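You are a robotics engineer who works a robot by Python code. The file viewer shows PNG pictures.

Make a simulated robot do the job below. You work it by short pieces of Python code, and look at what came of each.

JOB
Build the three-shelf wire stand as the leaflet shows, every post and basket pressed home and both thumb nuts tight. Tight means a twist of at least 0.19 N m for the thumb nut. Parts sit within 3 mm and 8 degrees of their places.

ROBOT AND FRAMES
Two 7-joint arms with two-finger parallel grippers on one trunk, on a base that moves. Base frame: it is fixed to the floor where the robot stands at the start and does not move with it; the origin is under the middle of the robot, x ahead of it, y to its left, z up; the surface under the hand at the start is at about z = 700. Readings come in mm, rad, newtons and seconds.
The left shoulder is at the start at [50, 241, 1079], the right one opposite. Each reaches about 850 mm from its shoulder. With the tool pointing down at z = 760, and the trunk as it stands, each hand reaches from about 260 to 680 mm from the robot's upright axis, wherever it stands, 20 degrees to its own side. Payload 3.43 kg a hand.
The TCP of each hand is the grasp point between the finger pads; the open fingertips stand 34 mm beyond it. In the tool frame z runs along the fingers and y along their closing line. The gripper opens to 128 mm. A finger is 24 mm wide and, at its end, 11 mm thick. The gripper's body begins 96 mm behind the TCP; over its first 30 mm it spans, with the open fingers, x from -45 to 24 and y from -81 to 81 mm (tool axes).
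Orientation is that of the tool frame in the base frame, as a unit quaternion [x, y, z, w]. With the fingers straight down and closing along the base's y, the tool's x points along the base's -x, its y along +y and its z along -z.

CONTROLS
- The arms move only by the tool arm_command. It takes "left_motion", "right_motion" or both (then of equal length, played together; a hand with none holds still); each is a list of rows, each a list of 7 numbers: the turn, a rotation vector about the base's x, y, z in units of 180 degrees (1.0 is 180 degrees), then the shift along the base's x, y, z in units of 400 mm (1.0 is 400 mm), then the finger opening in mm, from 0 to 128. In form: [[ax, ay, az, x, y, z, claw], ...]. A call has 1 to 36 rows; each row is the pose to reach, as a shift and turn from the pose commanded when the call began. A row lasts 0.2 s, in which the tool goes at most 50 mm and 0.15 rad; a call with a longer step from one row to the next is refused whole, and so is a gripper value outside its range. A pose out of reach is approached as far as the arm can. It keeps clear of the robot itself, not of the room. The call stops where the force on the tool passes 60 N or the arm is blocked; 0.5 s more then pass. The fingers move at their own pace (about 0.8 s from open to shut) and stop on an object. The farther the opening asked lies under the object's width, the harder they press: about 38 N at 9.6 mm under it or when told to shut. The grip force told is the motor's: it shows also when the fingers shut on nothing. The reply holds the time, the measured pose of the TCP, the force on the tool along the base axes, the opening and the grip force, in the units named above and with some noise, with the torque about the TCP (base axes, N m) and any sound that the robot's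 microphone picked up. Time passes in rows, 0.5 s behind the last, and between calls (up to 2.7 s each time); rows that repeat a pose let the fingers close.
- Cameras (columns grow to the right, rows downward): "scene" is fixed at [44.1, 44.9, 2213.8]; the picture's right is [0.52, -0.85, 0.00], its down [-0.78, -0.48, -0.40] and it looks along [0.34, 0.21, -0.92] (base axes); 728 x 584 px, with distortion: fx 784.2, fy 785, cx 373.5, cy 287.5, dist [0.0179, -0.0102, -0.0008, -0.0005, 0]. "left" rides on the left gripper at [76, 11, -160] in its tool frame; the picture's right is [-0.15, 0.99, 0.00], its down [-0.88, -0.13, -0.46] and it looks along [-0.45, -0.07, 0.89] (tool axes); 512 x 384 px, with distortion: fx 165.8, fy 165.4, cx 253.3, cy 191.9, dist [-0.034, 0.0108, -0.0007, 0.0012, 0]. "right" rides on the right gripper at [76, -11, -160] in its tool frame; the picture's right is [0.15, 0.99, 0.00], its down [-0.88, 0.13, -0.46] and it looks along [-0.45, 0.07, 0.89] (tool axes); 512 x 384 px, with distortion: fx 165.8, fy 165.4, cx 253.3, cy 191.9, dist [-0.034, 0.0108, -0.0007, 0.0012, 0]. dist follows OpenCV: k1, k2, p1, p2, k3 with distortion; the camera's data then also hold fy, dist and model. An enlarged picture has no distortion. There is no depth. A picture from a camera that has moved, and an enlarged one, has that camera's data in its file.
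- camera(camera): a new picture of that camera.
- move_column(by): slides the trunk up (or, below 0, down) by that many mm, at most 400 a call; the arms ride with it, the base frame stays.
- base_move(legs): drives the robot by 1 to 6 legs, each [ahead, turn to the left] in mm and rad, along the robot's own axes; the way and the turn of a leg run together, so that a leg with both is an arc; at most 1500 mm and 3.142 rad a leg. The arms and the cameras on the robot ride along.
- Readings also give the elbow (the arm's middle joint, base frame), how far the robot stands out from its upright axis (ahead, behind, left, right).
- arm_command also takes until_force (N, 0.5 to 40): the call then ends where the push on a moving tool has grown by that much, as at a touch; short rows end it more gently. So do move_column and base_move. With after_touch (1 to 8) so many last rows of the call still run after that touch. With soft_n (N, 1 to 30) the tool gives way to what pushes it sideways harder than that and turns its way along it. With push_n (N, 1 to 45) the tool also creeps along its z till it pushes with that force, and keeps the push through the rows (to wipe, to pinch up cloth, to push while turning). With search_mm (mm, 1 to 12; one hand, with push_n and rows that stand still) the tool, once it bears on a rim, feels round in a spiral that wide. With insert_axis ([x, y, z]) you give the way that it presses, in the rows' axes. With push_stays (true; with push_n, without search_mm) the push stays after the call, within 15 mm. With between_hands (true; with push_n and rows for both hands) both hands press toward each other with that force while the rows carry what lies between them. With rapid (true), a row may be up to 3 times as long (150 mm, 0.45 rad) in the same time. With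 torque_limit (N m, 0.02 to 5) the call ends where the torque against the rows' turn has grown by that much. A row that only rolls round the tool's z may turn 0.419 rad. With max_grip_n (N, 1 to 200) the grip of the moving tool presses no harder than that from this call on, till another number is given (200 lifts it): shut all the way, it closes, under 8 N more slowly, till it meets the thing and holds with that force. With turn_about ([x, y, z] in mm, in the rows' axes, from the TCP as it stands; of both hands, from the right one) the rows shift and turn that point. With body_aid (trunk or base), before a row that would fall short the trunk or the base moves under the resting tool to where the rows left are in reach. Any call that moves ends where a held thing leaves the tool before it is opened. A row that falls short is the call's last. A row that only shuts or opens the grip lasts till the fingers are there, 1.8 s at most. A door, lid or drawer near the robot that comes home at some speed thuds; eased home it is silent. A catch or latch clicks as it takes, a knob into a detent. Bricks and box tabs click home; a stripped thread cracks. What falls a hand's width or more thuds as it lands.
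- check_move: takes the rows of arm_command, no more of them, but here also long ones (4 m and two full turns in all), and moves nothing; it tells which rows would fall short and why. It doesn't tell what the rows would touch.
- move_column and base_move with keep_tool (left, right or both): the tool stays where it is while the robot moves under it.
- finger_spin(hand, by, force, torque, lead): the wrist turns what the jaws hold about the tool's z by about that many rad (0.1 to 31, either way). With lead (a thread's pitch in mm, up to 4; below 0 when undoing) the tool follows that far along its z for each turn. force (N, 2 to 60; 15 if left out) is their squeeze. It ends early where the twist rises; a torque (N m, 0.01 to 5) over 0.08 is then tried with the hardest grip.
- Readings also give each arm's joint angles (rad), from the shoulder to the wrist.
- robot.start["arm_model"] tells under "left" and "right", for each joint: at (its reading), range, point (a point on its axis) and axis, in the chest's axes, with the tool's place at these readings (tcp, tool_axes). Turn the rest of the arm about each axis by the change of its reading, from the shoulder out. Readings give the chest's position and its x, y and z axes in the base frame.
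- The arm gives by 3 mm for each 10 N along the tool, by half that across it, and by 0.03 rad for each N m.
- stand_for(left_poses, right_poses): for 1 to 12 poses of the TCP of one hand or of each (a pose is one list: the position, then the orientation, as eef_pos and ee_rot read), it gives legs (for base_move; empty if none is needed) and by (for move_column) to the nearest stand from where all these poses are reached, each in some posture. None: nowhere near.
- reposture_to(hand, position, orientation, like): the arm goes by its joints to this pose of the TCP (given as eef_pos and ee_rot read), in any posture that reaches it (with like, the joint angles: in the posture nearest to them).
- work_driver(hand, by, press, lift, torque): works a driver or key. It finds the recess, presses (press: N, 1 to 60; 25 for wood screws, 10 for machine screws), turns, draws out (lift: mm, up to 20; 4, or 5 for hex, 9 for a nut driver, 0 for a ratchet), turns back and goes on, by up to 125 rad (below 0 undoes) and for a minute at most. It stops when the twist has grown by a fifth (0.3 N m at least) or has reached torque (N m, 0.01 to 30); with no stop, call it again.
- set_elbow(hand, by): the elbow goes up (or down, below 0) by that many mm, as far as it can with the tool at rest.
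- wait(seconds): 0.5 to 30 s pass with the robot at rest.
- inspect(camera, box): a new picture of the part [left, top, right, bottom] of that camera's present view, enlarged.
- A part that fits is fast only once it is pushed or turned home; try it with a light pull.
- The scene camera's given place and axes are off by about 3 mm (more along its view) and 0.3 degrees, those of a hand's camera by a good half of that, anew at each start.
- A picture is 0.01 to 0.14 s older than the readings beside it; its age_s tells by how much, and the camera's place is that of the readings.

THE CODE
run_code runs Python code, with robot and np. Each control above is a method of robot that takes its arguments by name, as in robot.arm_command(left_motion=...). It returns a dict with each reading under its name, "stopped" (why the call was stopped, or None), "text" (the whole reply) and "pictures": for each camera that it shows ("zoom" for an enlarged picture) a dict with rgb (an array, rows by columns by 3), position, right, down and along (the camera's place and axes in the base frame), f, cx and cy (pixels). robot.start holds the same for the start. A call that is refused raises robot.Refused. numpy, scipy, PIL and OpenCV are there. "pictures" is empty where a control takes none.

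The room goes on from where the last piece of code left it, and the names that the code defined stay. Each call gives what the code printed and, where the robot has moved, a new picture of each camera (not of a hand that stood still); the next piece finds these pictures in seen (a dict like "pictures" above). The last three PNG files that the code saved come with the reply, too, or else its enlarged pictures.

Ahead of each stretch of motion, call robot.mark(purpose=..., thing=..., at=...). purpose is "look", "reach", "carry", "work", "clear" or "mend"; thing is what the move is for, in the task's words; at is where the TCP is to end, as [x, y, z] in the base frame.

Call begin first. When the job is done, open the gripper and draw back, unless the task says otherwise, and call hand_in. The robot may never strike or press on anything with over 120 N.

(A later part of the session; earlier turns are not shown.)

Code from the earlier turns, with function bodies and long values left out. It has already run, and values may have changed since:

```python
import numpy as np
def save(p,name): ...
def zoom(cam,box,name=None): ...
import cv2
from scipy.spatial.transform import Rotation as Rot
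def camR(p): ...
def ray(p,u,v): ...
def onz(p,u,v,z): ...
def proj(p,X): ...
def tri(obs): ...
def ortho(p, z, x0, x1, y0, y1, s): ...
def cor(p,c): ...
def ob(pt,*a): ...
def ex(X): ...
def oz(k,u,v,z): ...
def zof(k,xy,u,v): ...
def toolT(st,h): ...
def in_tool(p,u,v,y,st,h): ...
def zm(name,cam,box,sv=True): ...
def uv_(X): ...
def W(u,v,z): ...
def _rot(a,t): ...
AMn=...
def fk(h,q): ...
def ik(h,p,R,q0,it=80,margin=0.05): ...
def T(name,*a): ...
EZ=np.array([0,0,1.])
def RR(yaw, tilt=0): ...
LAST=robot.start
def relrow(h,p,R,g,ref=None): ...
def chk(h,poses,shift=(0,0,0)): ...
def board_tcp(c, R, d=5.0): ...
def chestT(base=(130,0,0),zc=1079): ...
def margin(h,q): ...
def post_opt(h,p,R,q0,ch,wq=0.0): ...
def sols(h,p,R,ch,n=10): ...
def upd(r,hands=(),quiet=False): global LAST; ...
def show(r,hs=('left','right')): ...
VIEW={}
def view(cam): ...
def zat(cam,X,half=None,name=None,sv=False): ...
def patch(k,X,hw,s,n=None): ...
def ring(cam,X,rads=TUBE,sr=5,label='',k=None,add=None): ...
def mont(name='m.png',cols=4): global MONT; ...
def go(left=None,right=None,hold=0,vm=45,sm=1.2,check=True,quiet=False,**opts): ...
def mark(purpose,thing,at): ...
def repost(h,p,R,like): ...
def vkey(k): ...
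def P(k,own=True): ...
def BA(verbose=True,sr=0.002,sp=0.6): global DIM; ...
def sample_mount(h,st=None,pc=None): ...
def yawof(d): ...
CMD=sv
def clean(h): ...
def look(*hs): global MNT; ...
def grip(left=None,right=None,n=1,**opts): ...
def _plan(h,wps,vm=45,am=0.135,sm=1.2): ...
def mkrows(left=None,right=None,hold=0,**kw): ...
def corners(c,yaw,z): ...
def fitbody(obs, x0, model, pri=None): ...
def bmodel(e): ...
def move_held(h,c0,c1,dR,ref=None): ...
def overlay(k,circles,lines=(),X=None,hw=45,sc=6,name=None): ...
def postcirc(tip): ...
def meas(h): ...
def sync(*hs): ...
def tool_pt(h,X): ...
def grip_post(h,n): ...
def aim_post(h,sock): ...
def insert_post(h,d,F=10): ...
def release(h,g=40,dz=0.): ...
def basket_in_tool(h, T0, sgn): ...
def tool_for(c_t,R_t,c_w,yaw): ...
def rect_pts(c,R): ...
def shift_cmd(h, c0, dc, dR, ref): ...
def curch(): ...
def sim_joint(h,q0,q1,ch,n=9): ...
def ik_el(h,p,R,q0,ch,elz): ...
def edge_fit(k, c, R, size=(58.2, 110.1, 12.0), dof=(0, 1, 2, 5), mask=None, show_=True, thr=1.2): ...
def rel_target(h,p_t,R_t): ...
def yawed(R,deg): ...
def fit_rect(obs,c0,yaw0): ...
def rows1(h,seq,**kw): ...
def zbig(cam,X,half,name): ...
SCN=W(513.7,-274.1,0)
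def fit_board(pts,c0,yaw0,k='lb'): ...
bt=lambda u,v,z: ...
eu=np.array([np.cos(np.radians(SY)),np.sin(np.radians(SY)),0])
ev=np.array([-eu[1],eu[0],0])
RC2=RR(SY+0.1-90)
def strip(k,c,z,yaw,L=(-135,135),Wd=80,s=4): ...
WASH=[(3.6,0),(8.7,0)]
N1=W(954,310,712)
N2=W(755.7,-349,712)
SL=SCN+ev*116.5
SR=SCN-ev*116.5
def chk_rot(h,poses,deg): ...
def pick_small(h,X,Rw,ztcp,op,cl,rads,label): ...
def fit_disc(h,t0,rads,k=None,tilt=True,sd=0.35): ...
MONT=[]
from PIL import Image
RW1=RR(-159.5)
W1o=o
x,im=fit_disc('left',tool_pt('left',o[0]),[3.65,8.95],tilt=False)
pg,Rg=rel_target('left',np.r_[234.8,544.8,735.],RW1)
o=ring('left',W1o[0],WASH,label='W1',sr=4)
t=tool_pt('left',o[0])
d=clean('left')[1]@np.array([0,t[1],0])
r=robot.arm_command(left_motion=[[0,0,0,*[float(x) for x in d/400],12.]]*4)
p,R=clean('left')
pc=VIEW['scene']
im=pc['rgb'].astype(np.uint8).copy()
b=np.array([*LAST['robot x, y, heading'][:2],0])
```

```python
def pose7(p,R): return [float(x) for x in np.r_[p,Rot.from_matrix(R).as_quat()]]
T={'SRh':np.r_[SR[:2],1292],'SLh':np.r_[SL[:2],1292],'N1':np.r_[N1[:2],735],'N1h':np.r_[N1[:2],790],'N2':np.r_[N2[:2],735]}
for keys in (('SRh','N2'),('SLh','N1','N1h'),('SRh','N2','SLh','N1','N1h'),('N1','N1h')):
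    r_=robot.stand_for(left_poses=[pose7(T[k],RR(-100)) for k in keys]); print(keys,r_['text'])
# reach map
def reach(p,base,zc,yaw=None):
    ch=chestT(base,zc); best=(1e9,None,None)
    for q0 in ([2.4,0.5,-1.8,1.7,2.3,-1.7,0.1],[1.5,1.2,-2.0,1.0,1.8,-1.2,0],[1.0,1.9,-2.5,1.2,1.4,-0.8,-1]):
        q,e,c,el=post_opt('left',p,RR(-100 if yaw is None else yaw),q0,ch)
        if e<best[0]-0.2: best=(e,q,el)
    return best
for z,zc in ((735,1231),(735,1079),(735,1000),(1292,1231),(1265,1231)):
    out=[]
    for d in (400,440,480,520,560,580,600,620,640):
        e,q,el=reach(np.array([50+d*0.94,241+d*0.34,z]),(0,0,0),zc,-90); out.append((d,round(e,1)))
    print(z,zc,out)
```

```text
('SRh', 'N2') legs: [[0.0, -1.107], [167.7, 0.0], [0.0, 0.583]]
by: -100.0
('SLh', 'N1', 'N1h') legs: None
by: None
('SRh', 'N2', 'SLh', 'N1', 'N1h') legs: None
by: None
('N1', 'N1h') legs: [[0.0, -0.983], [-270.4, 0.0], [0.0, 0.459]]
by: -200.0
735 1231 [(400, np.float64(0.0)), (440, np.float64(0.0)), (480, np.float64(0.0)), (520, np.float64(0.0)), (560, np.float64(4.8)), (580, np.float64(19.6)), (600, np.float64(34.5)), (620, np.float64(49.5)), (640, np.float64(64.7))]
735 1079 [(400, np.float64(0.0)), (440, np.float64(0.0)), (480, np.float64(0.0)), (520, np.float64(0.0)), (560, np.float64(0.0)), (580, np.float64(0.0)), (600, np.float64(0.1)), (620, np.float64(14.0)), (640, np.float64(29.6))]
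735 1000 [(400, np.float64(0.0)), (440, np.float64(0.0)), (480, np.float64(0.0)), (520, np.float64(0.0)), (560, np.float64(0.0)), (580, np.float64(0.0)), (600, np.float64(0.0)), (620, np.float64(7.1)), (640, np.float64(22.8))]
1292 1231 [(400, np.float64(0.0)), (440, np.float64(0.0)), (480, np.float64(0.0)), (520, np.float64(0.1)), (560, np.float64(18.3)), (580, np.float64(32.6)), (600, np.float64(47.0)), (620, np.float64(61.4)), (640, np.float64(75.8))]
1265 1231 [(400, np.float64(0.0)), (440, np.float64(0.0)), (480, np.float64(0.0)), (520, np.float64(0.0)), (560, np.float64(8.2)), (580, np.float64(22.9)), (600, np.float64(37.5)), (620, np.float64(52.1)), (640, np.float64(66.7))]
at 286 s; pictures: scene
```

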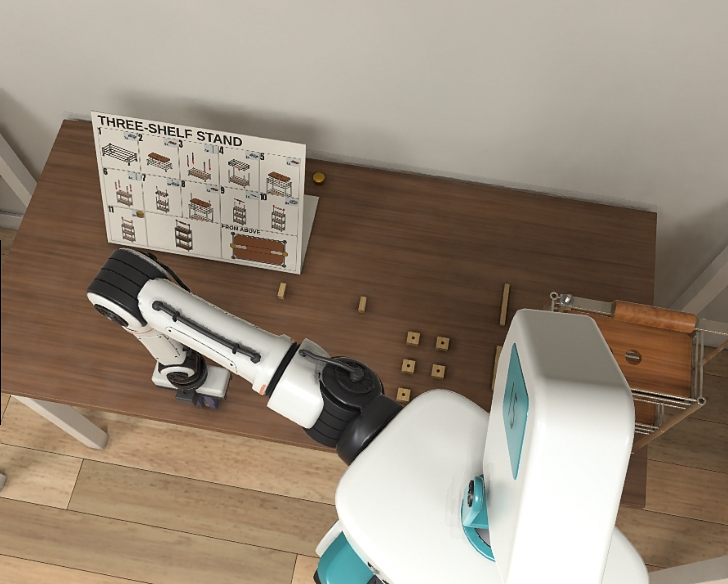

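```python
b=np.array([*LAST['robot x, y, heading'][:2],0]); DEG=-33.
Rz=Rot.from_euler('z',-DEG,degrees=True).as_matrix()
pl=b+Rz@(W(660,170,900)-b); print(pl,uv_(pl))
RS=RR(-102.5)
print(chk_rot('left',[(W(660,170,900),RS),(W(720,-60,1150),RS),(W(650,-260,1290),RS),(np.r_[SR[:2],1292],RS),(np.r_[SR[:2],1255],RS)],DEG))
mark('carry','washer',np.r_[SR[:2],1260])
r=go(left=[(CMD['left'][0]+EZ*14,CMD['left'][1],12,6),(CMD['left'][0]+EZ*50,CMD['left'][1],12),(pl,RC2,12)])
look('left'); x,im=fit_disc('left',np.array([0.5,0,29.5]),[3.65,8.95]); print(x); Image.fromarray(im).save('fit.png'); WX=x
```

```text
[273.48 548.27 900.  ] [453.96 411.47]
left hand would fall short: row 2 (row 2: joint 2 at its end (1 is at the shoulder); short by 256.0 mm and 0.0 rad; another posture of the arm reaches the last pose; with body_aid the robot looks for a place from which the rows are in reach)
t 290.0 stopped: None base [159.9, 1.1, -0.211] chest [157.8, 0.8, 1231.3]
  left [274.2 548.5 900.4] err [0.72 0.23 0.4 ] [ 3.  8. -0.] F [0.4, 0.1, -0.6] T [0.0, 0.0, 0.02] w 17.0 19.2 q [-0.29  2.28 -1.64  2.1   1.08  0.38 -0.53]
  >> left joints allow a turn about the tool's z of: [4.538, -3.665]
[-0.91 -0.22 33.25 -0.01  0.01]
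at 290 s; pictures: scene, left, fit.png
```

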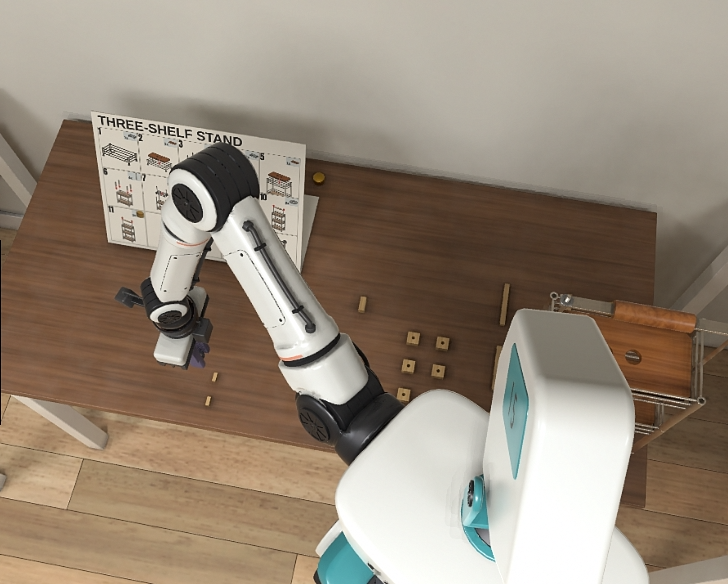

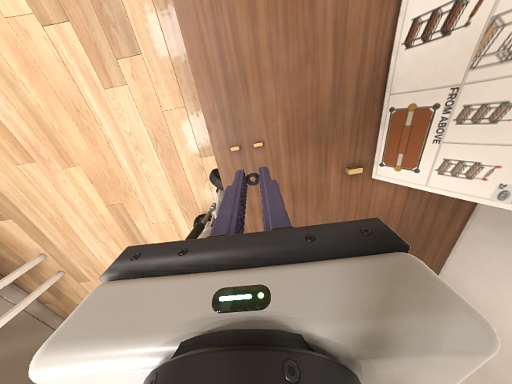

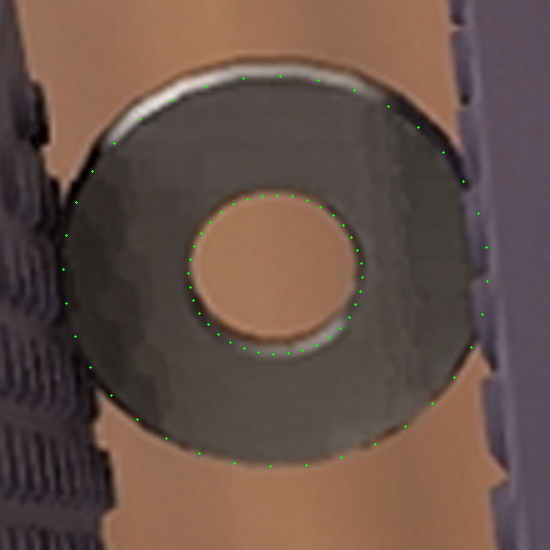

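```python
print(LAST['left_elbow'],AMn['left']['rg'])
end=[(np.r_[SR[:2],1292],RS),(np.r_[SR[:2],1255],RS)]
routes={
'a':[(W(720,-60,1150),RS),(W(650,-260,1290),RS)],
'b':[(W(780,0,950),RS),(W(760,-200,1150),RS),(W(650,-330,1290),RS)],
'c':[(W(800,-100,900),RS),(W(780,-300,1100),RS),(W(660,-370,1290),RS)],
'd':[(W(820,100,1000),RS),(W(820,-100,1200),RS),(W(680,-330,1290),RS)],
'e':[(W(720,-100,900),RS),(W(720,-300,1000),RS),(W(680,-370,1290),RS)],
}
for k,v in routes.items(): print(k,chk_rot('left',v+end,DEG))
ch=chestT((159.9,1.1,-45),1231)
for p in (np.r_[SR[:2],1292],W(660,170,900),np.r_[N2[:2],735]):
    print(p); sols('left',p,RS,ch,n=24)
```

```text
[356.0, 459.7, 1410.8] [[-1.15  2.97]
 [-0.4   2.57]
 [-2.57  2.57]
 [ 0.03  2.51]
 [-2.86  2.86]
 [-2.01  2.01]
 [-3.    3.  ]]
a every row is in reach
b every row is in reach
c every row is in reach
d every row is in reach
e every row is in reach
[ 618.73 -177.99 1292.  ]
    [ 2.57  0.48 -2.18  1.35  2.4  -1.74 -0.33] m 0.26 el [ 572.  112. 1462.]
    [-0.86  2.57  1.45  1.36 -1.03  1.95  2.99] m 0.00 el [ 619.   98. 1407.]
[553.16 398.13 900.  ]
    [ 1.54  0.72  1.91  2.11 -1.38 -1.31  2.42] m 0.40 el [ 676.  136. 1218.]
    [ 1.42  0.69  1.93  2.11  1.81  1.41 -0.7 ] m 0.40 el [ 674.  128. 1190.]
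    [-0.51  2.27 -1.57  2.11  1.29  0.53 -0.68] m 0.30 el [ 606.  250. 1392.]
[830.85 -50.65 735.  ]
    [ 1.02  0.81 -1.5   0.92  1.46 -1.09 -0.88] m 0.88 el [ 653.  146. 1113.]
    [ 0.7   0.68 -0.71  0.92 -2.2   1.34  2.16] m 0.66 el [ 618.  147. 1050.]
    [ 0.63  0.6  -0.47  0.92  0.75 -1.42 -1.05] m 0.59 el [ 604.  137. 1031.]
at 290 s; pictures: scene
```

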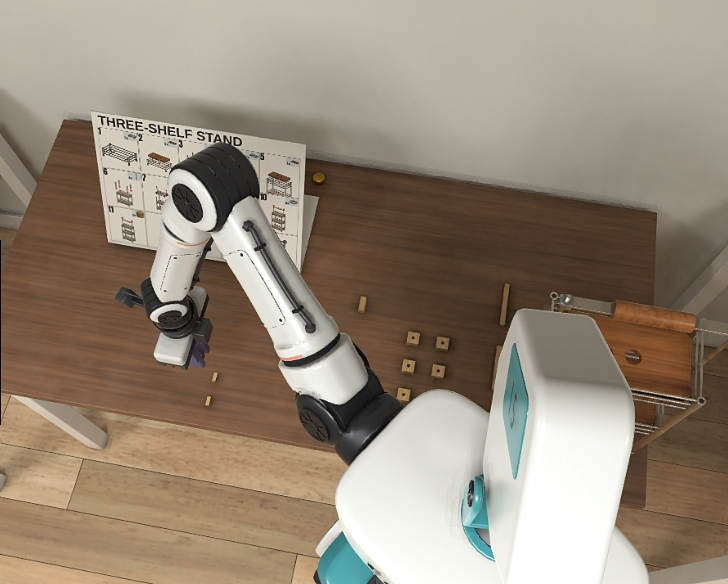

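```python
def segdist(a,b,c,d):
    s=np.linspace(0,1,25)[:,None]; A=a+(b-a)*s; B=c+(d-c)*s
    return np.linalg.norm(A[:,None]-B[None],axis=2).min()
def standsegs():
    c=[np.r_[SCN[:2],0]+eu*a*62+ev*k*113.4 for a,k in ((-1,-1),(-1,1),(1,1),(1,-1))]
    S=[(x+EZ*700,x+EZ*1098) for x in c]+[(c[i]+EZ*1090,c[(i+1)%4]+EZ*1090) for i in range(4)]
    l,r_=np.r_[SL[:2],0],np.r_[SR[:2],0]
    return S+[(l+EZ*1090,l+EZ*1236),(r_+EZ*1090,r_+EZ*1236),(l+EZ*1236,r_+EZ*1236)]
def armclr(q,ch,h='left'):
    pts=[ch[1]@x+ch[0] for x in fk(h,q)[2]]; sh,el,wr=pts[1],pts[3],pts[5]
    return [round(min(segdist(a,b,c,d) for c,d in standsegs())) for a,b in ((sh,el),(el,wr))]
def simpath(q,ch,p0,R0,wps,wq=3.,n=6,pr=True):
    q=np.array(q,float)
    for p,R in wps:
        rv=Rot.from_matrix(R@R0.T).as_rotvec()
        for s in np.linspace(0,1,n+1)[1:]:
            for _ in range(2): q,e,c,el=post_opt('left',p0+(p-p0)*s,Rot.from_rotvec(rv*s).as_matrix()@R0,q,ch,wq=wq)
            if pr and (s==1 or abs(s-.5)<1e-6): print('  ',uv_(p0+(p-p0)*s).round(),round((p0+(p-p0)*s)[2]),q.round(2),'e %.1f'%e,'el',uv_(el).round(),round(el[2]),armclr(q,ch))
        p0,R0=p,R
    return q
for k in 'ab':
    print(k); simpath(LAST['left_joint angles'],ch,W(660,170,900),RS,routes[k]+end)
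print(robot.check_move(left_motion=[[0,0,0,0,0,0.01,12]]).keys())
```

```text
a
   [690.  55.] 1025 [ 0.96  2.52 -1.34  2.22 -1.25  1.17  1.83] e 0.1 el [492. 252.] 1372 [197, 276]
   [720. -60.] 1150 [ 0.88  2.16 -0.68  1.98 -1.12  1.67  2.14] e 0.0 el [586. 206.] 1347 [197, 271]
   [ 685. -160.] 1220 [ 0.3   2.22 -0.05  1.84 -0.89  1.67  2.32] e 0.0 el [603. 126.] 1415 [195, 266]
   [ 650. -260.] 1290 [-0.17  2.35  0.49  1.53 -0.79  1.78  2.46] e 0.0 el [608.  28.] 1450 [182, 277]
   [ 581. -325.] 1291 [-0.43  2.44  0.85  1.49 -0.8   1.79  2.7 ] e 0.0 el [609. -36.] 1449 [165, 253]
   [ 512. -391.] 1292 [-0.86  2.57  1.44  1.36 -1.02  1.95  2.99] e 0.7 el [ 612. -133.] 1407 [122, 198]
   [ 512. -391.] 1274 [-0.75  2.57  1.24  1.41 -0.93  1.82  2.94] e 0.2 el [ 607. -118.] 1424 [133, 212]
   [ 512. -391.] 1255 [-0.71  2.57  1.13  1.47 -0.89  1.73  2.92] e 0.1 el [ 604. -111.] 1430 [138, 217]
b
   [720.  85.] 925 [-0.5   2.45 -1.31  2.06  0.83  0.44 -0.  ] e 0.0 el [631. -23.] 1427 [164, 246]
   [780.   0.] 950 [-0.44  2.49 -1.05  1.88  0.2   0.5   0.8 ] e 0.0 el [620. -25.] 1439 [166, 243]
   [ 770. -100.] 1050 [ 0.1   2.36 -0.68  1.87 -0.82  0.98  1.87] e 0.0 el [597.  90.] 1442 [193, 252]
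   [ 760. -200.] 1150 [-0.04  2.21 -0.06  1.64 -0.94  1.44  2.16] e 0.0 el [630.  70.] 1414 [187, 259]
   [ 705. -265.] 1220 [-0.25  2.26  0.39  1.54 -0.91  1.64  2.36] e 0.0 el [633.  25.] 1423 [177, 256]
   [ 650. -330.] 1290 [-0.49  2.42  0.78  1.3  -0.87  1.82  2.49] e 0.0 el [618. -44.] 1439 [161, 251]
   [ 581. -360.] 1291 [-0.58  2.49  0.98  1.36 -0.87  1.82  2.71] e 0.1 el [610. -74.] 1440 [152, 238]
   [ 512. -391.] 1292 [-0.86  2.57  1.44  1.36 -1.02  1.95  2.99] e 0.7 el [ 612. -133.] 1407 [122, 198]
   [ 512. -391.] 1274 [-0.75  2.57  1.24  1.41 -0.93  1.82  2.94] e 0.2 el [ 607. -118.] 1424 [133, 212]
   [ 512. -391.] 1255 [-0.71  2.57  1.13  1.47 -0.89  1.73  2.92] e 0.1 el [ 604. -111.] 1430 [138, 217]
dict_keys(['stopped', 'text', 'every row is in reach', 'pictures'])
at 290 s; pictures: scene
```

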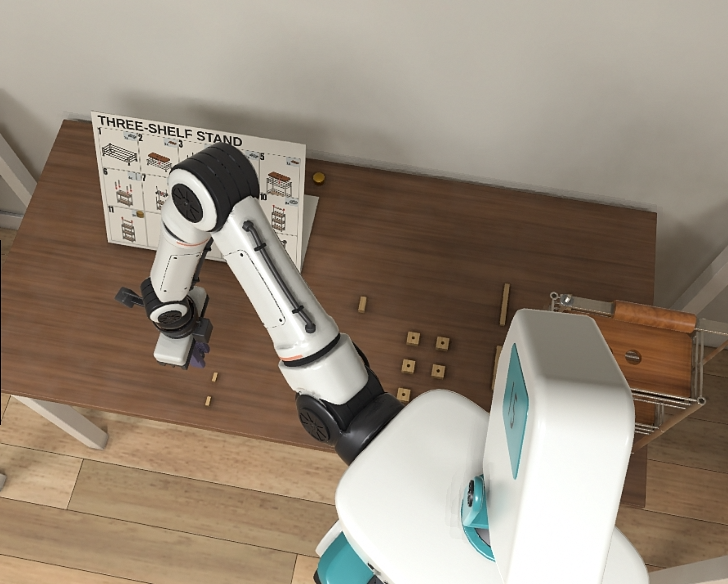

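```python
qn=np.array(LAST['left_joint angles'])
for tgt in (W(700,-100,1280),W(720,-200,1280),W(720,-60,1150)):
    qt,e,c,el=post_opt('left',tgt,RS,[2.3,0.55,-1.9,1.7,2.2,-1.7,0],ch,wq=1.)
    print(uv_(tgt),qt.round(2),e,uv_(el).round(),el[2].round())
    for s in np.linspace(0,1,9):
        q=qn+(qt-qn)*s; pp,R_,pts,_=fk('left',q); p=ch[1]@pp+ch[0]; Rw=ch[1]@R_
        print('   ',uv_(p).round(),round(p[2]),'tilt',round(np.degrees(np.arccos(-Rw[2,2]))),'el',uv_(ch[1]@pts[3]+ch[0]).round(),round((ch[1]@pts[3]+ch[0])[2]),armclr(q,ch))
```

```text
[ 700. -100.] [ 2.97  1.14 -2.51  1.56  2.04 -2.01 -0.74] 95.70916527343594 [660.  68.] 1366.0
    [663. 169.] 899 tilt 0 el [639.  47.] 1410 [181, 288]
    [688. 153.] 847 tilt 5 el [631. 123.] 1378 [193, 321]
    [697.  99.] 797 tilt 3 el [633. 166.] 1323 [196, 288]
    [700.  11.] 774 tilt 4 el [644. 170.] 1265 [196, 227]
    [706. -90.] 794 tilt 8 el [663. 143.] 1227 [193, 180]
    [ 716. -179.] 864 tilt 10 el [682. 101.] 1223 [186, 172]
    [ 727. -234.] 976 tilt 9 el [692.  64.] 1253 [176, 208]
    [ 731. -240.] 1114 tilt 6 el [686.  50.] 1307 [173, 233]
    [ 717. -191.] 1256 tilt 2 el [660.  68.] 1366 [182, 274]
[ 720. -200.] [ 2.95  1.08 -2.48  1.48  2.06 -2.01 -0.77] 0.17166588692158752 [654.  60.] 1381.0
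    [663. 169.] 899 tilt 0 el [639.  47.] 1410 [181, 288]
    [690. 153.] 845 tilt 5 el [633. 123.] 1377 [193, 321]
    [702.  98.] 794 tilt 4 el [635. 164.] 1319 [196, 288]
    [710.   9.] 771 tilt 3 el [648. 165.] 1262 [196, 228]
    [718. -96.] 793 tilt 7 el [667. 135.] 1226 [192, 184]
    [ 730. -189.] 867 tilt 9 el [685.  91.] 1225 [183, 178]
    [ 740. -246.] 985 tilt 8 el [694.  53.] 1259 [173, 217]
    [ 740. -252.] 1131 tilt 5 el [685.  39.] 1318 [171, 238]
code138:8: RuntimeWarning: invalid value encountered in arccos
  print('   ',uv_(p).round(),round(p[2]),'tilt',round(np.degrees(np.arccos(-Rw[2,2]))),'el',uv_(ch[1]@pts[3]+ch[0]).round(),round((ch[1]@pts[3]+ch[0])[2]),armclr(q,ch))
Traceback (most recent call last):
  File "code138", line 8, in <module>
    print('   ',uv_(p).round(),round(p[2]),'tilt',round(np.degrees(np.arccos(-Rw[2,2]))),'el',uv_(ch[1]@pts[3]+ch[0]).round(),round((ch[1]@pts[3]+ch[0])[2]),armclr(q,ch))
                                                  ~~~~~^^^^^^^^^^^^^^^^^^^^^^^^^^^^^^^^^
ValueError: cannot convert float NaN to integer
at 290 s; pictures: none, as the robot has not moved
```

```python
def jpath(qa,qb,ch,n=13):
    P_=[];T_=[];C_=[]
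    for s in np.linspace(0,1,n):
        q=qa+(qb-qa)*s; pp,R_,pts,_=fk('left',q); P_.append(ch[1]@pp+ch[0]); T_.append(np.degrees(np.arccos(np.clip(-(ch[1]@R_)[2,2],-1,1)))); C_.append(min(armclr(q,ch)))
    P_=np.array(P_); d=P_[-1]-P_[0]; s=np.clip((P_-P_[0])@d/max(d@d,1),0,1)
    return P_,min(P_[0,2],P_[-1,2])-P_[:,2].min(),np.linalg.norm(P_-P_[0]-s[:,None]*d,axis=1).max(),max(T_),min(C_)
res=[]
for u,v,z in ((720,-60,1000),(720,-60,1150),(760,50,1050),(720,-150,1100),(720,-200,1200),(700,-250,1280),(780,-100,1100),(700,100,1000),(740,-150,900)):
    for q0 in ([1.2,0.9,-1.3,1.9,1.5,-1.3,0],[1.8,0.7,-1.7,1.8,2,-1.5,0],[2.3,0.5,-1.9,1.7,2.2,-1.7,0],[1.8,0.7,-1.7,1.8,-1.2,1.5,2.5],[1.8,0.7,-1.7,1.8,-1.2,1.5,-2.5]):
        qt,e,c,el=post_opt('left',W(u,v,z),RS,q0,ch,wq=1.)
        if e<1:
            P_,sink,dev,tl,cl=jpath(qn,qt,ch); print((u,v,z),qt.round(2),'sink %.0f dev %.0f tilt %.0f clr %d'%(sink,dev,tl,cl),'el',uv_(el).round(),round(el[2]))
```

```text
(720, -60, 1000) [ 1.28  2.04 -1.37  2.12  1.65 -1.45 -0.92] sink 27 dev 83 tilt 10 clr 181 el [605. 215.] 1271
(720, -60, 1000) [ 1.57  2.03 -1.56  2.12  1.58 -1.59 -0.91] sink 30 dev 84 tilt 10 clr 181 el [606. 218.] 1231
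(720, -60, 1000) [ 1.73  2.03 -1.65  2.12  1.54 -1.66 -0.91] sink 31 dev 85 tilt 10 clr 181 el [606. 217.] 1211
(720, -60, 1000) [ 1.58  2.03 -1.56  2.12 -1.56  1.59  2.23] sink 7 dev 175 tilt 54 clr 181 el [606. 218.] 1230
(720, -60, 1150) [ 0.94  2.13 -0.7   1.98  1.99 -1.72 -0.98] sink 15 dev 141 tilt 15 clr 181 el [592. 207.] 1334
(720, -60, 1150) [ 0.98  2.1  -0.71  1.98  1.97 -1.75 -0.96] sink 17 dev 142 tilt 15 clr 181 el [597. 207.] 1324
(720, -60, 1150) [ 1.03  2.07 -0.73  1.98  1.95 -1.79 -0.95] sink 18 dev 143 tilt 15 clr 181 el [601. 207.] 1314
(720, -60, 1150) [ 0.97  2.1  -0.71  1.98 -1.17  1.75  2.18] sink 6 dev 183 tilt 54 clr 181 el [596. 207.] 1326
(760, 50, 1050) [ 1.38  2.27 -1.33  1.94  1.72 -1.61 -1.32] sink 5 dev 98 tilt 19 clr 181 el [546. 260.] 1272
(760, 50, 1050) [ 1.46  2.26 -1.35  1.94  1.69 -1.66 -1.31] sink 6 dev 99 tilt 19 clr 181 el [548. 261.] 1256
(760, 50, 1050) [ 1.52  2.25 -1.37  1.94  1.66 -1.7  -1.31] sink 6 dev 100 tilt 19 clr 181 el [549. 261.] 1245
(760, 50, 1050) [ 1.45  2.26 -1.35  1.94 -1.45  1.66  1.83] sink 0 dev 185 tilt 47 clr 181 el [548. 261.] 1257
(720, -150, 1100) [ 0.84  1.75 -0.59  1.95  1.79 -1.77 -0.72] sink 43 dev 143 tilt 10 clr 180 el [662. 138.] 1274
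(720, -150, 1100) [ 1.44  1.68 -1.1   1.95  1.72 -1.88 -0.7 ] sink 51 dev 144 tilt 8 clr 181 el [669. 131.] 1242
(720, -150, 1100) [ 1.79  1.66 -1.43  1.95  1.69 -1.92 -0.7 ] sink 56 dev 145 tilt 7 clr 180 el [671. 128.] 1232
(720, -150, 1100) [ 1.43  1.68 -1.09  1.95 -1.43  1.88  2.44] sink 13 dev 187 tilt 65 clr 181 el [669. 131.] 1242
(720, -200, 1200) [ 2.67  1.34 -2.18  1.69  1.86 -2.01 -0.66] sink 100 dev 228 tilt 7 clr 176 el [683.  68.] 1304
(720, -200, 1200) [ 2.68  1.34 -2.19  1.69  1.86 -2.   -0.66] sink 100 dev 228 tilt 8 clr 176 el [683.  68.] 1305
(720, -200, 1200) [ 2.69  1.33 -2.21  1.69  1.87 -2.   -0.66] sink 101 dev 230 tilt 8 clr 175 el [682.  68.] 1306
(720, -200, 1200) [ 2.68  1.33 -2.19  1.69 -1.28  2.    2.48] sink 18 dev 216 tilt 79 clr 176 el [683.  68.] 1305
(700, -250, 1280) [ 2.71  1.01 -2.24  1.43  2.06 -1.99 -0.68] sink 128 dev 283 tilt 9 clr 161 el [658.  18.] 1386
(700, -250, 1280) [ 2.72  1.01 -2.27  1.43  2.07 -1.98 -0.69] sink 129 dev 284 tilt 10 clr 161 el [657.  19.] 1389
(700, -250, 1280) [ 2.73  1.   -2.28  1.43  2.07 -1.97 -0.69] sink 130 dev 285 tilt 10 clr 160 el [656.  20.] 1390
(700, -250, 1280) [ 2.73  1.01 -2.27  1.43 -1.07  1.98  2.46] sink 29 dev 238 tilt 81 clr 161 el [657.  19.] 1389
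(780, -100, 1100) [ 0.94  1.87 -0.77  1.78  1.78 -1.72 -1.  ] sink 30 dev 136 tilt 16 clr 181 el [644. 164.] 1288
(780, -100, 1100) [ 1.16  1.81 -0.91  1.78  1.72 -1.8  -0.98] sink 34 dev 137 tilt 15 clr 181 el [650. 162.] 1266
(780, -100, 1100) [ 1.38  1.78 -1.08  1.78  1.68 -1.86 -0.98] sink 37 dev 138 tilt 14 clr 181 el [653. 158.] 1249
(780, -100, 1100) [ 1.15  1.81 -0.91  1.78 -1.42  1.79  2.16] sink 11 dev 189 tilt 55 clr 181 el [649. 162.] 1266
(700, 100, 1000) [ 1.46  2.53 -1.54  2.14  1.63 -1.49 -1.39] sink 0 dev 87 tilt 20 clr 181 el [471. 293.] 1259
(700, 100, 1000) [ 1.55  2.53 -1.55  2.14  1.59 -1.57 -1.39] sink 0 dev 89 tilt 20 clr 181 el [471. 294.] 1235
(700, 100, 1000) [ 1.62  2.53 -1.56  2.14  1.56 -1.63 -1.39] sink 0 dev 90 tilt 21 clr 181 el [471. 294.] 1219
(700, 100, 1000) [ 1.56  2.53 -1.55  2.14 -1.56  1.57  1.75] sink 0 dev 165 tilt 43 clr 181 el [471. 294.] 1235
(740, -150, 900) [ 1.09  1.66 -1.43  1.89  1.5  -1.23 -0.76] sink 82 dev 88 tilt 6 clr 165 el [672. 125.] 1237
(740, -150, 900) [ 1.58  1.67 -1.89  1.89  1.47 -1.28 -0.77] sink 94 dev 96 tilt 5 clr 164 el [670. 129.] 1225
(740, -150, 900) [ 1.82  1.68 -2.11  1.89  1.45 -1.31 -0.77] sink 101 dev 102 tilt 5 clr 163 el [669. 131.] 1217
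(740, -150, 900) [ 1.58  1.67 -1.89  1.89 -1.67  1.28  2.37] sink 33 dev 166 tilt 49 clr 164 el [670. 129.] 1225
at 290 s; pictures: none, as the robot has not moved
```

```python
mark('carry','washer',np.r_[SR[:2],1260])
r=robot.base_move(legs=[[0,float(np.radians(DEG))]]); upd(r,('left','right')); print(r['text'][:200]); print(uv_(CMD['left'][0]),yawof(CMD['left'][1]))
ch=curch(); qn=np.array(LAST['left_joint angles'])
tgt=W(730,-80,1000)
qt,e,c,el=post_opt('left',tgt,RS,[1.5,2.0,-1.5,2.1,1.6,-1.55,-0.9],ch,wq=1.); print(qt,e,jpath(qn,qt,ch)[1:])
look('scene','left')
_=simpath(qt,ch,tgt,RS,[(W(730,-260,1080),RS),(W(670,-350,1280),RS)]+end)
```

```text
t 292.1 stopped: None base [154.4, 0.3, -0.779] chest [158.0, 1.1, 1231.3]
  left [551.4 399.8 899.9] err [0. 0. 0.] [0. 0. 0.] F [-1.2, 1.2, 0.3] T [0.01, 0.01, 0.01] w 17.0 18.8 q [-0.28  2.27 -1.65  2.1   1.07  0.39 -0.53]
  right [ 379.7 -549.  1100.7] err [0. 0. 0.] [0. 0. 0.] F [0.2, -0.6, 0.6] T [-0.01, -0.01, 0.05] w 36.1 0.0 q [ 1.84  0.63 -1.68  1.32  1.78 -1.68 -1.32]
time: 292.1
left_eef_pos: [551.4, 399.8, 899.9]
left_ee_rot: [0.779, 0.627, -0.001, 0.0]
left_wrist_force: [-1.2, 1.2, 0.3]
left_torque: [0.01, 0.01, 0.01]
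left_gripper_width: 17.0
left_gripper_force:
[658.96 172.19] [  77.66  -12.34 -141.17]
[ 1.46  1.93 -1.47  2.04  1.6  -1.54 -0.9 ] 0.0008898759084996794 (np.float64(38.361607329192566), np.float64(92.48176230601675), np.float64(9.37781171208085), 186)
   [ 730. -170.] 1040 [ 1.46  1.63 -1.32  1.9   1.62 -1.7  -0.73] e 0.0 el [669. 122.] 1236 [194, 210]
   [ 730. -260.] 1080 [ 1.72  1.32 -1.49  1.67  1.63 -1.8  -0.65] e 0.0 el [693.  30.] 1247 [168, 206]
   [ 700. -305.] 1180 [ 2.33  1.05 -2.04  1.5   1.91 -1.8  -0.61] e 0.0 el [675. -15.] 1341 [156, 217]
   [ 670. -350.] 1280 [ 2.51  0.7  -2.26  1.16  2.19 -1.84 -0.71] e 0.0 el [620. -68.] 1424 [152, 232]
   [ 591. -370.] 1286 [ 2.55  0.61 -2.23  1.29  2.3  -1.79 -0.51] e 0.0 el [598. -80.] 1444 [154, 235]
   [ 512. -391.] 1292 [ 2.56  0.47 -2.18  1.33  2.4  -1.74 -0.35] e 0.0 el [ 567. -103.] 1462 [155, 238]
   [ 512. -391.] 1274 [ 2.54  0.5  -2.17  1.39  2.37 -1.71 -0.32] e 0.0 el [ 576. -102.] 1455 [153, 233]
   [ 512. -391.] 1255 [ 2.51  0.53 -2.16  1.45  2.34 -1.67 -0.3 ] e 0.0 el [ 584. -102.] 1448 [150, 226]
at 292 s; pictures: scene, right, left
```

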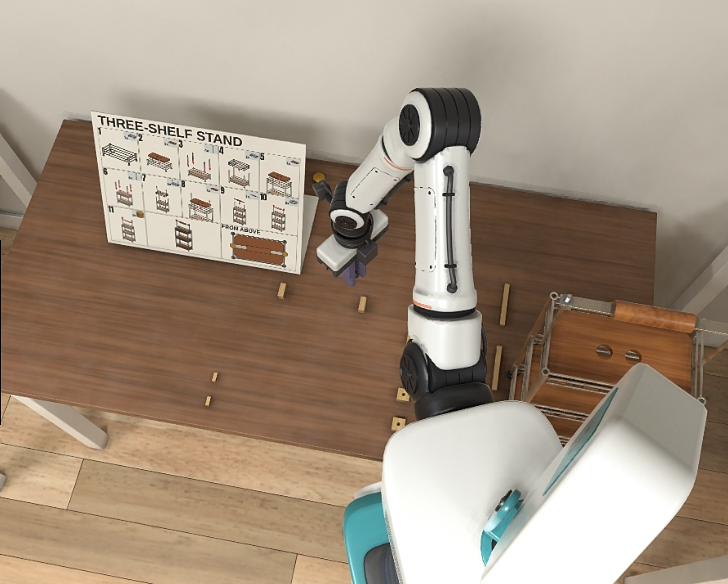

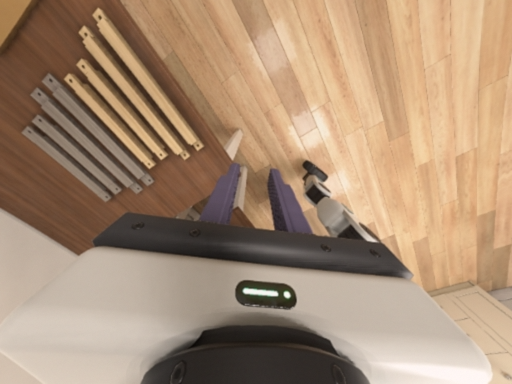

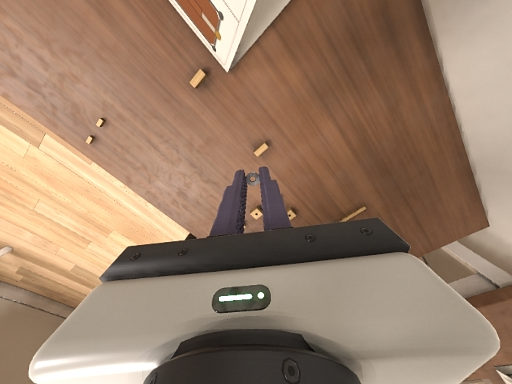

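```python
mark('carry','washer',np.r_[SR[:2],1260])
r=repost('left',tgt,RS,qt); print(LAST['left_elbow'])
rt=[(W(730,-260,1080),RS),(W(670,-350,1280),RS),(np.r_[SR[:2],1292],RS)]
t=chk('left',rt+[(np.r_[SR[:2],1255],RS)]); print(t)
if 'every row is in reach' in t and abs(LAST['left_gripper_width']-17)<1.5:
    r=go(left=[(p_,R_,12) for p_,R_ in rt]); print(LAST['left_elbow'])
look('left'); p,R=clean('left'); zbig('left',p+R@np.array([0,0,45]),34,'w_a')
```

```text
Traceback (most recent call last):
  File "code141", line 3, in <module>
    r=repost('left',tgt,RS,qt); print(LAST['left_elbow'])
  File "code26", line 48, in repost
    r=robot.reposture_to(hand=h,position=[float(x) for x in p],orientation=[float(x) for x in Rot.from_matrix(R).as_quat()],like=[float(x) for x in like])
Refused: it found no way there; nothing moved
at 292 s; pictures: scene
```

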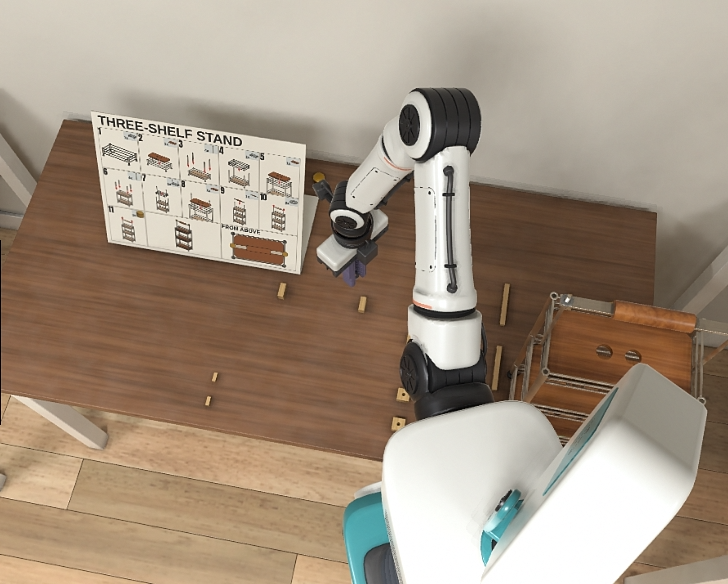

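```python
done=False
for u,v,z in ((730,-40,1040),(740,10,1040),(720,60,1000),(700,100,1000)):
    tgt=W(u,v,z)
    qt,e,c,el=post_opt('left',tgt,RS,[1.35,2.1,-1.4,2.1,1.6,-1.5,-0.9],ch,wq=1.); jp=jpath(qn,qt,ch); print((u,v,z),qt.round(2),round(e,2),np.round(jp[1:]))
    try:
        r=repost('left',tgt,RS,qt); done=True; break
    except robot.Refused as ex: print(ex)
print(done,LAST['left_elbow'])
if done: print(chk('left',[(W(730,-260,1080),RS),(W(670,-350,1280),RS),(np.r_[SR[:2],1292],RS),(np.r_[SR[:2],1255],RS)]))
```

```text
(730, -40, 1040) [ 1.29  2.07 -1.26  2.05  1.72 -1.57 -1.01] 0.0 [ 21.  97.  12. 186.]
it found no way there; nothing moved
(740, 10, 1040) [ 1.35  2.19 -1.32  2.02  1.71 -1.57 -1.17] 0.0 [ 11.  94.  15. 186.]
it found no way there; nothing moved
(720, 60, 1000) [ 1.46  2.36 -1.52  2.09  1.63 -1.5  -1.28] 0.02 [  4.  80.  17. 186.]
it found no way there; nothing moved
(700, 100, 1000) [ 1.49  2.5  -1.54  2.12  1.61 -1.52 -1.39] 0.06 [  0.  86.  20. 186.]
it found no way there; nothing moved
False [573.3, 279.1, 1412.1]
at 292 s; pictures: scene
```

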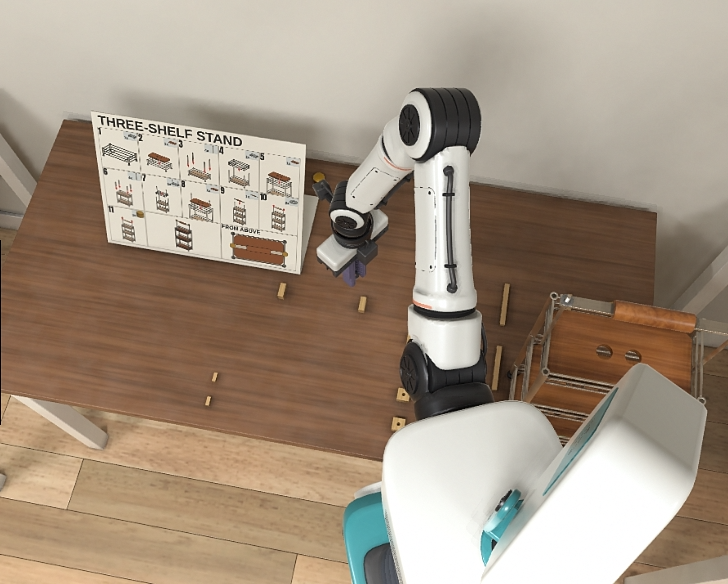

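```python
SRh=np.r_[SR[:2],1292]; SRd=np.r_[SR[:2],1252]
tail=[(SRh,RS),(SRd,RS),(SRh,RS),(W(680,-370,1280),RS),(W(750,-350,1100),RS),(np.r_[N2[:2],800],RS),(np.r_[N2[:2],735],RS),(np.r_[N2[:2],1100],RS),(W(680,-370,1280),RS),(SRh,RS),(SRd,RS)]
for k,v in routes.items(): print(k,chk('left',v+tail))
```

```text
a left hand would fall short: row 5, 8, 9, 10 (row 5: joint 2, 6, 7 at its end (1 is at the shoulder); short by 10.0 mm and 0.0 rad; another posture of the arm reaches the last pose; with body_aid the robot looks for a place from which the rows are in reach)
b left hand would fall short: row 6, 9, 10, 11, 13 (row 6: joint 2, 6, 7 at its end (1 is at the shoulder); short by 6.0 mm and 0.0 rad; another posture of the arm reaches the last pose; with body_aid the robot looks for a place from which the rows are in reach)
c left hand would fall short: row 4, 9, 10, 11, 13 (row 4: joint 2, 6, 7 at its end (1 is at the shoulder); short by 5.0 mm and 0.0 rad; another posture of the arm reaches the last pose; with body_aid the robot looks for a place from which the rows are in reach)
d left hand would fall short: row 4, 9, 10, 11, 13 (row 4: joint 2, 6, 7 at its end (1 is at the shoulder); short by 5.0 mm and 0.0 rad; another posture of the arm reaches the last pose; with body_aid the robot looks for a place from which the rows are in reach)
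e left hand would fall short: row 4, 6, 9, 10, 11 (row 4: joint 2, 6, 7 at its end (1 is at the shoulder); short by 6.0 mm and 0.0 rad; another posture of the arm reaches the last pose; with body_aid the robot looks for a place from which the rows are in reach)
at 292 s; pictures: scene
```

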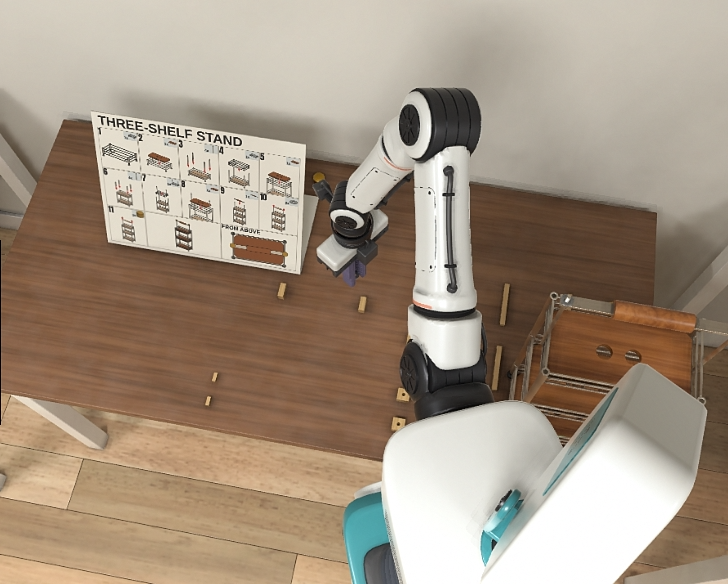

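```python
import time
t0=time.time(); good=[]; rg_=np.random.default_rng(1); p0=CMD['left'][0]
tail2=[(W(670,-350,1280),RS),(SRh,RS),(SRd,RS),(SRh,RS),(W(680,-370,1280),RS),(W(750,-350,1100),RS),(np.r_[N2[:2],735],RS)]
n=0
while time.time()-t0<50:
    a=(rg_.uniform(660,800),rg_.uniform(-100,200),rg_.uniform(790,1150)); c=(rg_.uniform(700,860),rg_.uniform(-320,0),rg_.uniform(790,1150))
    ya=rg_.choice([-102.5,-102.5,-150,-50]); ta=rg_.choice([0,0,0,-15,15])
    t=chk('left',[(W(*a),RR(ya,ta)),(W(*c),RS)]+tail2); n+=1
    if 'every row is in reach' in t:
        L=np.linalg.norm(W(*a)-p0)+np.linalg.norm(W(*c)-W(*a))+np.linalg.norm(W(670,-350,1280)-W(*c))
        good.append((round(L),np.round(a),ya,ta,np.round(c)))
print(n,len(good))
for g_ in sorted(good,key=lambda g:g[0])[:15]: print(g_)
```

```text
81 11
(774, array([712.,  43., 836.]), np.float64(-150.0), np.int64(-15), array([ 736., -140.,  930.]))
(867, array([717.,  65., 800.]), np.float64(-102.5), np.int64(-15), array([ 821., -148.,  909.]))
(867, array([686., 102., 995.]), np.float64(-150.0), np.int64(0), array([725., -15., 846.]))
(874, array([702.,  36., 838.]), np.float64(-102.5), np.int64(-15), array([ 764., -255.,  884.]))
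(891, array([685.,  19., 792.]), np.float64(-102.5), np.int64(-15), array([ 742., -185.,  828.]))
(891, array([768.,  58., 844.]), np.float64(-150.0), np.int64(15), array([ 854., -191.,  896.]))
(918, array([680., 115., 889.]), np.float64(-150.0), np.int64(0), array([ 721., -305.,  853.]))
(928, array([ 796.,   88., 1040.]), np.float64(-150.0), np.int64(15), array([ 783., -221.,  932.]))
(933, array([732., 185., 842.]), np.float64(-102.5), np.int64(15), array([ 852., -220.,  942.]))
(1149, array([ 788.,  101., 1039.]), np.float64(-102.5), np.int64(15), array([ 726., -312.,  814.]))
(1252, array([ 780.,  158., 1106.]), np.float64(-50.0), np.int64(-15), array([ 776., -232.,  793.]))
at 292 s; pictures: scene
```

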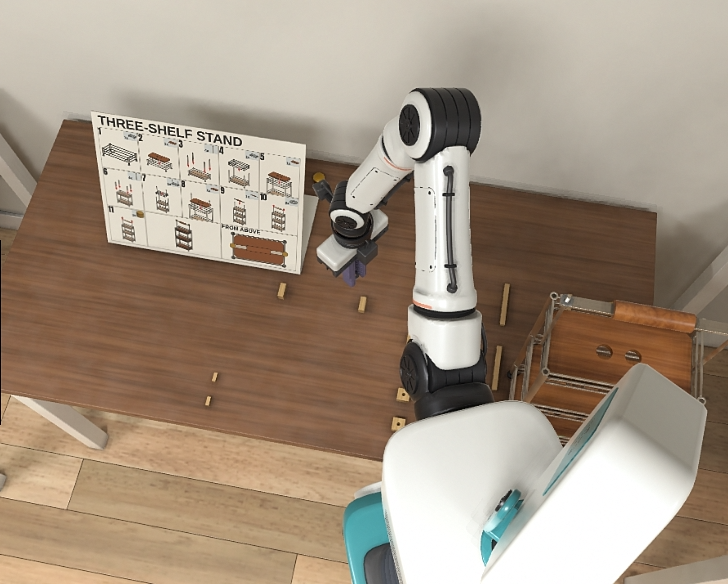

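```python
def chk_exact(wps,tail):
    rows=mkrows(wps,None,0,vm=45,sm=1.2)['left_motion']
    rr=rows+[relrow('left',np.array(p),R,12) for p,R in tail]
    return 'every row is in reach' in robot.check_move(left_motion=rr)['text'],len(rows)
for ya,ta in ((-102.5,0),(-102.5,-10),(-102.5,-15),(-130,0),(-150,0),(-130,-12),(-150,-15)):
    o=[]
    for a,c in (((710,40,835),(736,-160,930)),((710,20,810),(740,-200,900)),((700,60,860),(736,-160,900)),((720,0,850),(740,-200,950))):
        o.append(chk_exact([(W(*a),RR(ya,ta),12),(W(*c),RS,12)],tail2))
    print(ya,ta,o)
```

```text
-102.5 0 [(False, 10), (False, 11), (False, 10), (False, 11)]
-102.5 -10 [(False, 10), (True, 11), (False, 10), (False, 11)]
-102.5 -15 [(True, 10), (True, 11), (True, 10), (False, 11)]
-130 0 [(False, 10), (True, 11), (False, 10), (False, 11)]
-150 0 [(False, 14), (False, 14), (False, 14), (False, 14)]
-130 -12 [(True, 11), (True, 11), (True, 11), (False, 11)]
-150 -15 [(True, 15), (True, 15), (True, 15), (True, 15)]
at 292 s; pictures: scene
```

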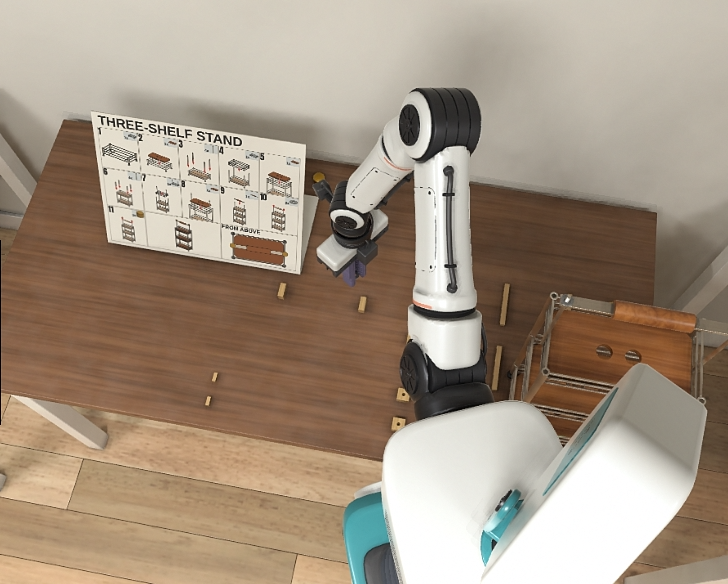

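```python
wps=[(W(710,20,815),RR(-130,-15),12),(W(740,-180,905),RS,12)]
ok=chk_exact(wps,tail2); print(ok)
if ok[0]:
    mark('carry','washer',np.r_[SR[:2],1260])
    r=go(left=wps); print(uv_(np.array(LAST['left_elbow'])),LAST['left_elbow'])
    print(chk('left',tail2))
    ch=curch(); _=simpath(LAST['left_joint angles'],ch,CMD['left'][0],RS,tail2[:3])
```

```text
(True, 11)
t 295.4 stopped: None base [154.4, 0.3, -0.779] chest [157.8, 0.8, 1231.2]
  left [754.5 100.3 905.2] err [-0.34 -0.8   0.2 ] [ 1. -2. -4.] F [0.6, -0.3, 1.2] T [0.01, 0.01, 0.02] w 17.0 18.8 q [ 0.37  1.57 -0.66  1.83  1.49 -1.29 -0.74]
  >> left joints allow a turn about the tool's z of: [2.269, -3.665]
[679.69 101.75] [596.3, 341.7, 1226.2]
every row is in reach
   [ 705. -265.] 1092 [ 1.43  1.27 -1.09  1.73  1.59 -1.92 -0.56] e 0.0 el [694.  17.] 1225 [163, 191]
   [ 670. -350.] 1280 [ 2.49  0.72 -2.2   1.16  2.15 -1.87 -0.69] e 0.0 el [624. -70.] 1418 [149, 229]
   [ 591. -370.] 1286 [ 2.55  0.61 -2.23  1.29  2.3  -1.79 -0.51] e 0.0 el [598. -80.] 1444 [154, 235]
   [ 512. -391.] 1292 [ 2.56  0.47 -2.18  1.33  2.4  -1.74 -0.35] e 0.0 el [ 567. -103.] 1462 [155, 238]
   [ 512. -391.] 1272 [ 2.54  0.5  -2.17  1.4   2.37 -1.7  -0.32] e 0.0 el [ 577. -102.] 1455 [152, 232]
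   [ 512. -391.] 1252 [ 2.51  0.53 -2.16  1.46  2.33 -1.66 -0.29] e 0.0 el [ 586. -102.] 1446 [149, 225]
at 295 s; pictures: scene, left
```

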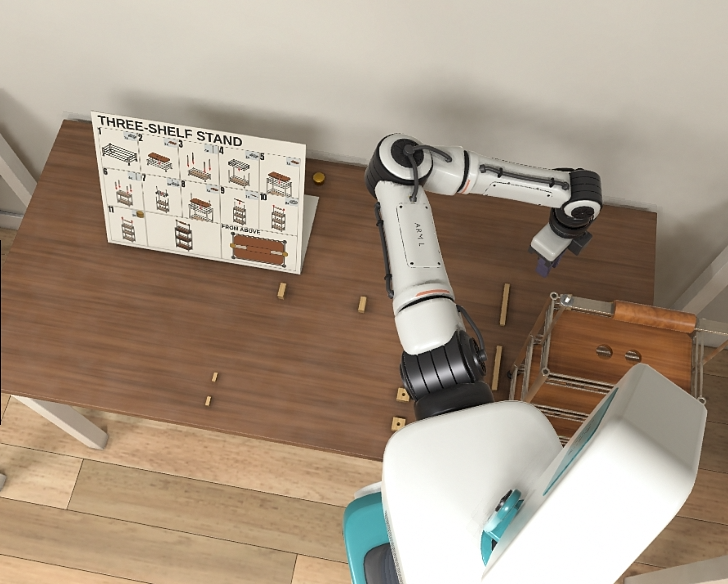

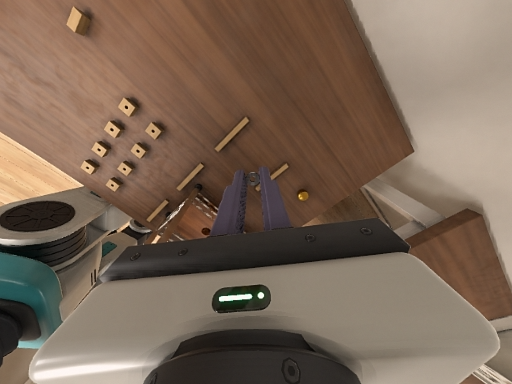

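```python
look('left'); kn=zbig('left',np.r_[N2[:2],708],16,'n2_a')
wps=[(W(725,-260,1090),RS,12),(W(660,-360,1290),RS,12),(np.r_[SR[:2],1292],RS,12,30),(np.r_[SR[:2],1282],RS,12,10)]
print(chk_exact(wps,tail2[2:]))
mark('carry','washer',np.r_[SR[:2],1260])
r=go(left=wps); print(uv_(np.array(LAST['left_elbow'])),LAST['left_elbow'])
look('left'); p,R=clean('left'); print(p); zbig('left',p+R@np.array([0,0,40]),30,'w_a')
```

```text
(True, 18)
t 299.4 stopped: None base [154.4, 0.3, -0.779] chest [156.9, -1.2, 1231.4]
  left [ 620.4 -178.7 1285.3] err [ 1.67 -0.71  3.3 ] [ 1. -2. -4.] F [0.7, 0.5, -0.7] T [-0.01, 0.04, 0.0] w 17.0 18.7 q [ 2.41  0.55 -1.92  1.37  2.23 -1.83 -0.24]
  >> left joints allow a turn about the tool's z of: [2.793, -3.491]
[ 596.11 -115.64] [597.4, 108.8, 1431.7]
[ 618.42 -178.6  1285.19]
at 299 s; pictures: scene, left, n2_a.png, w_a.png
```

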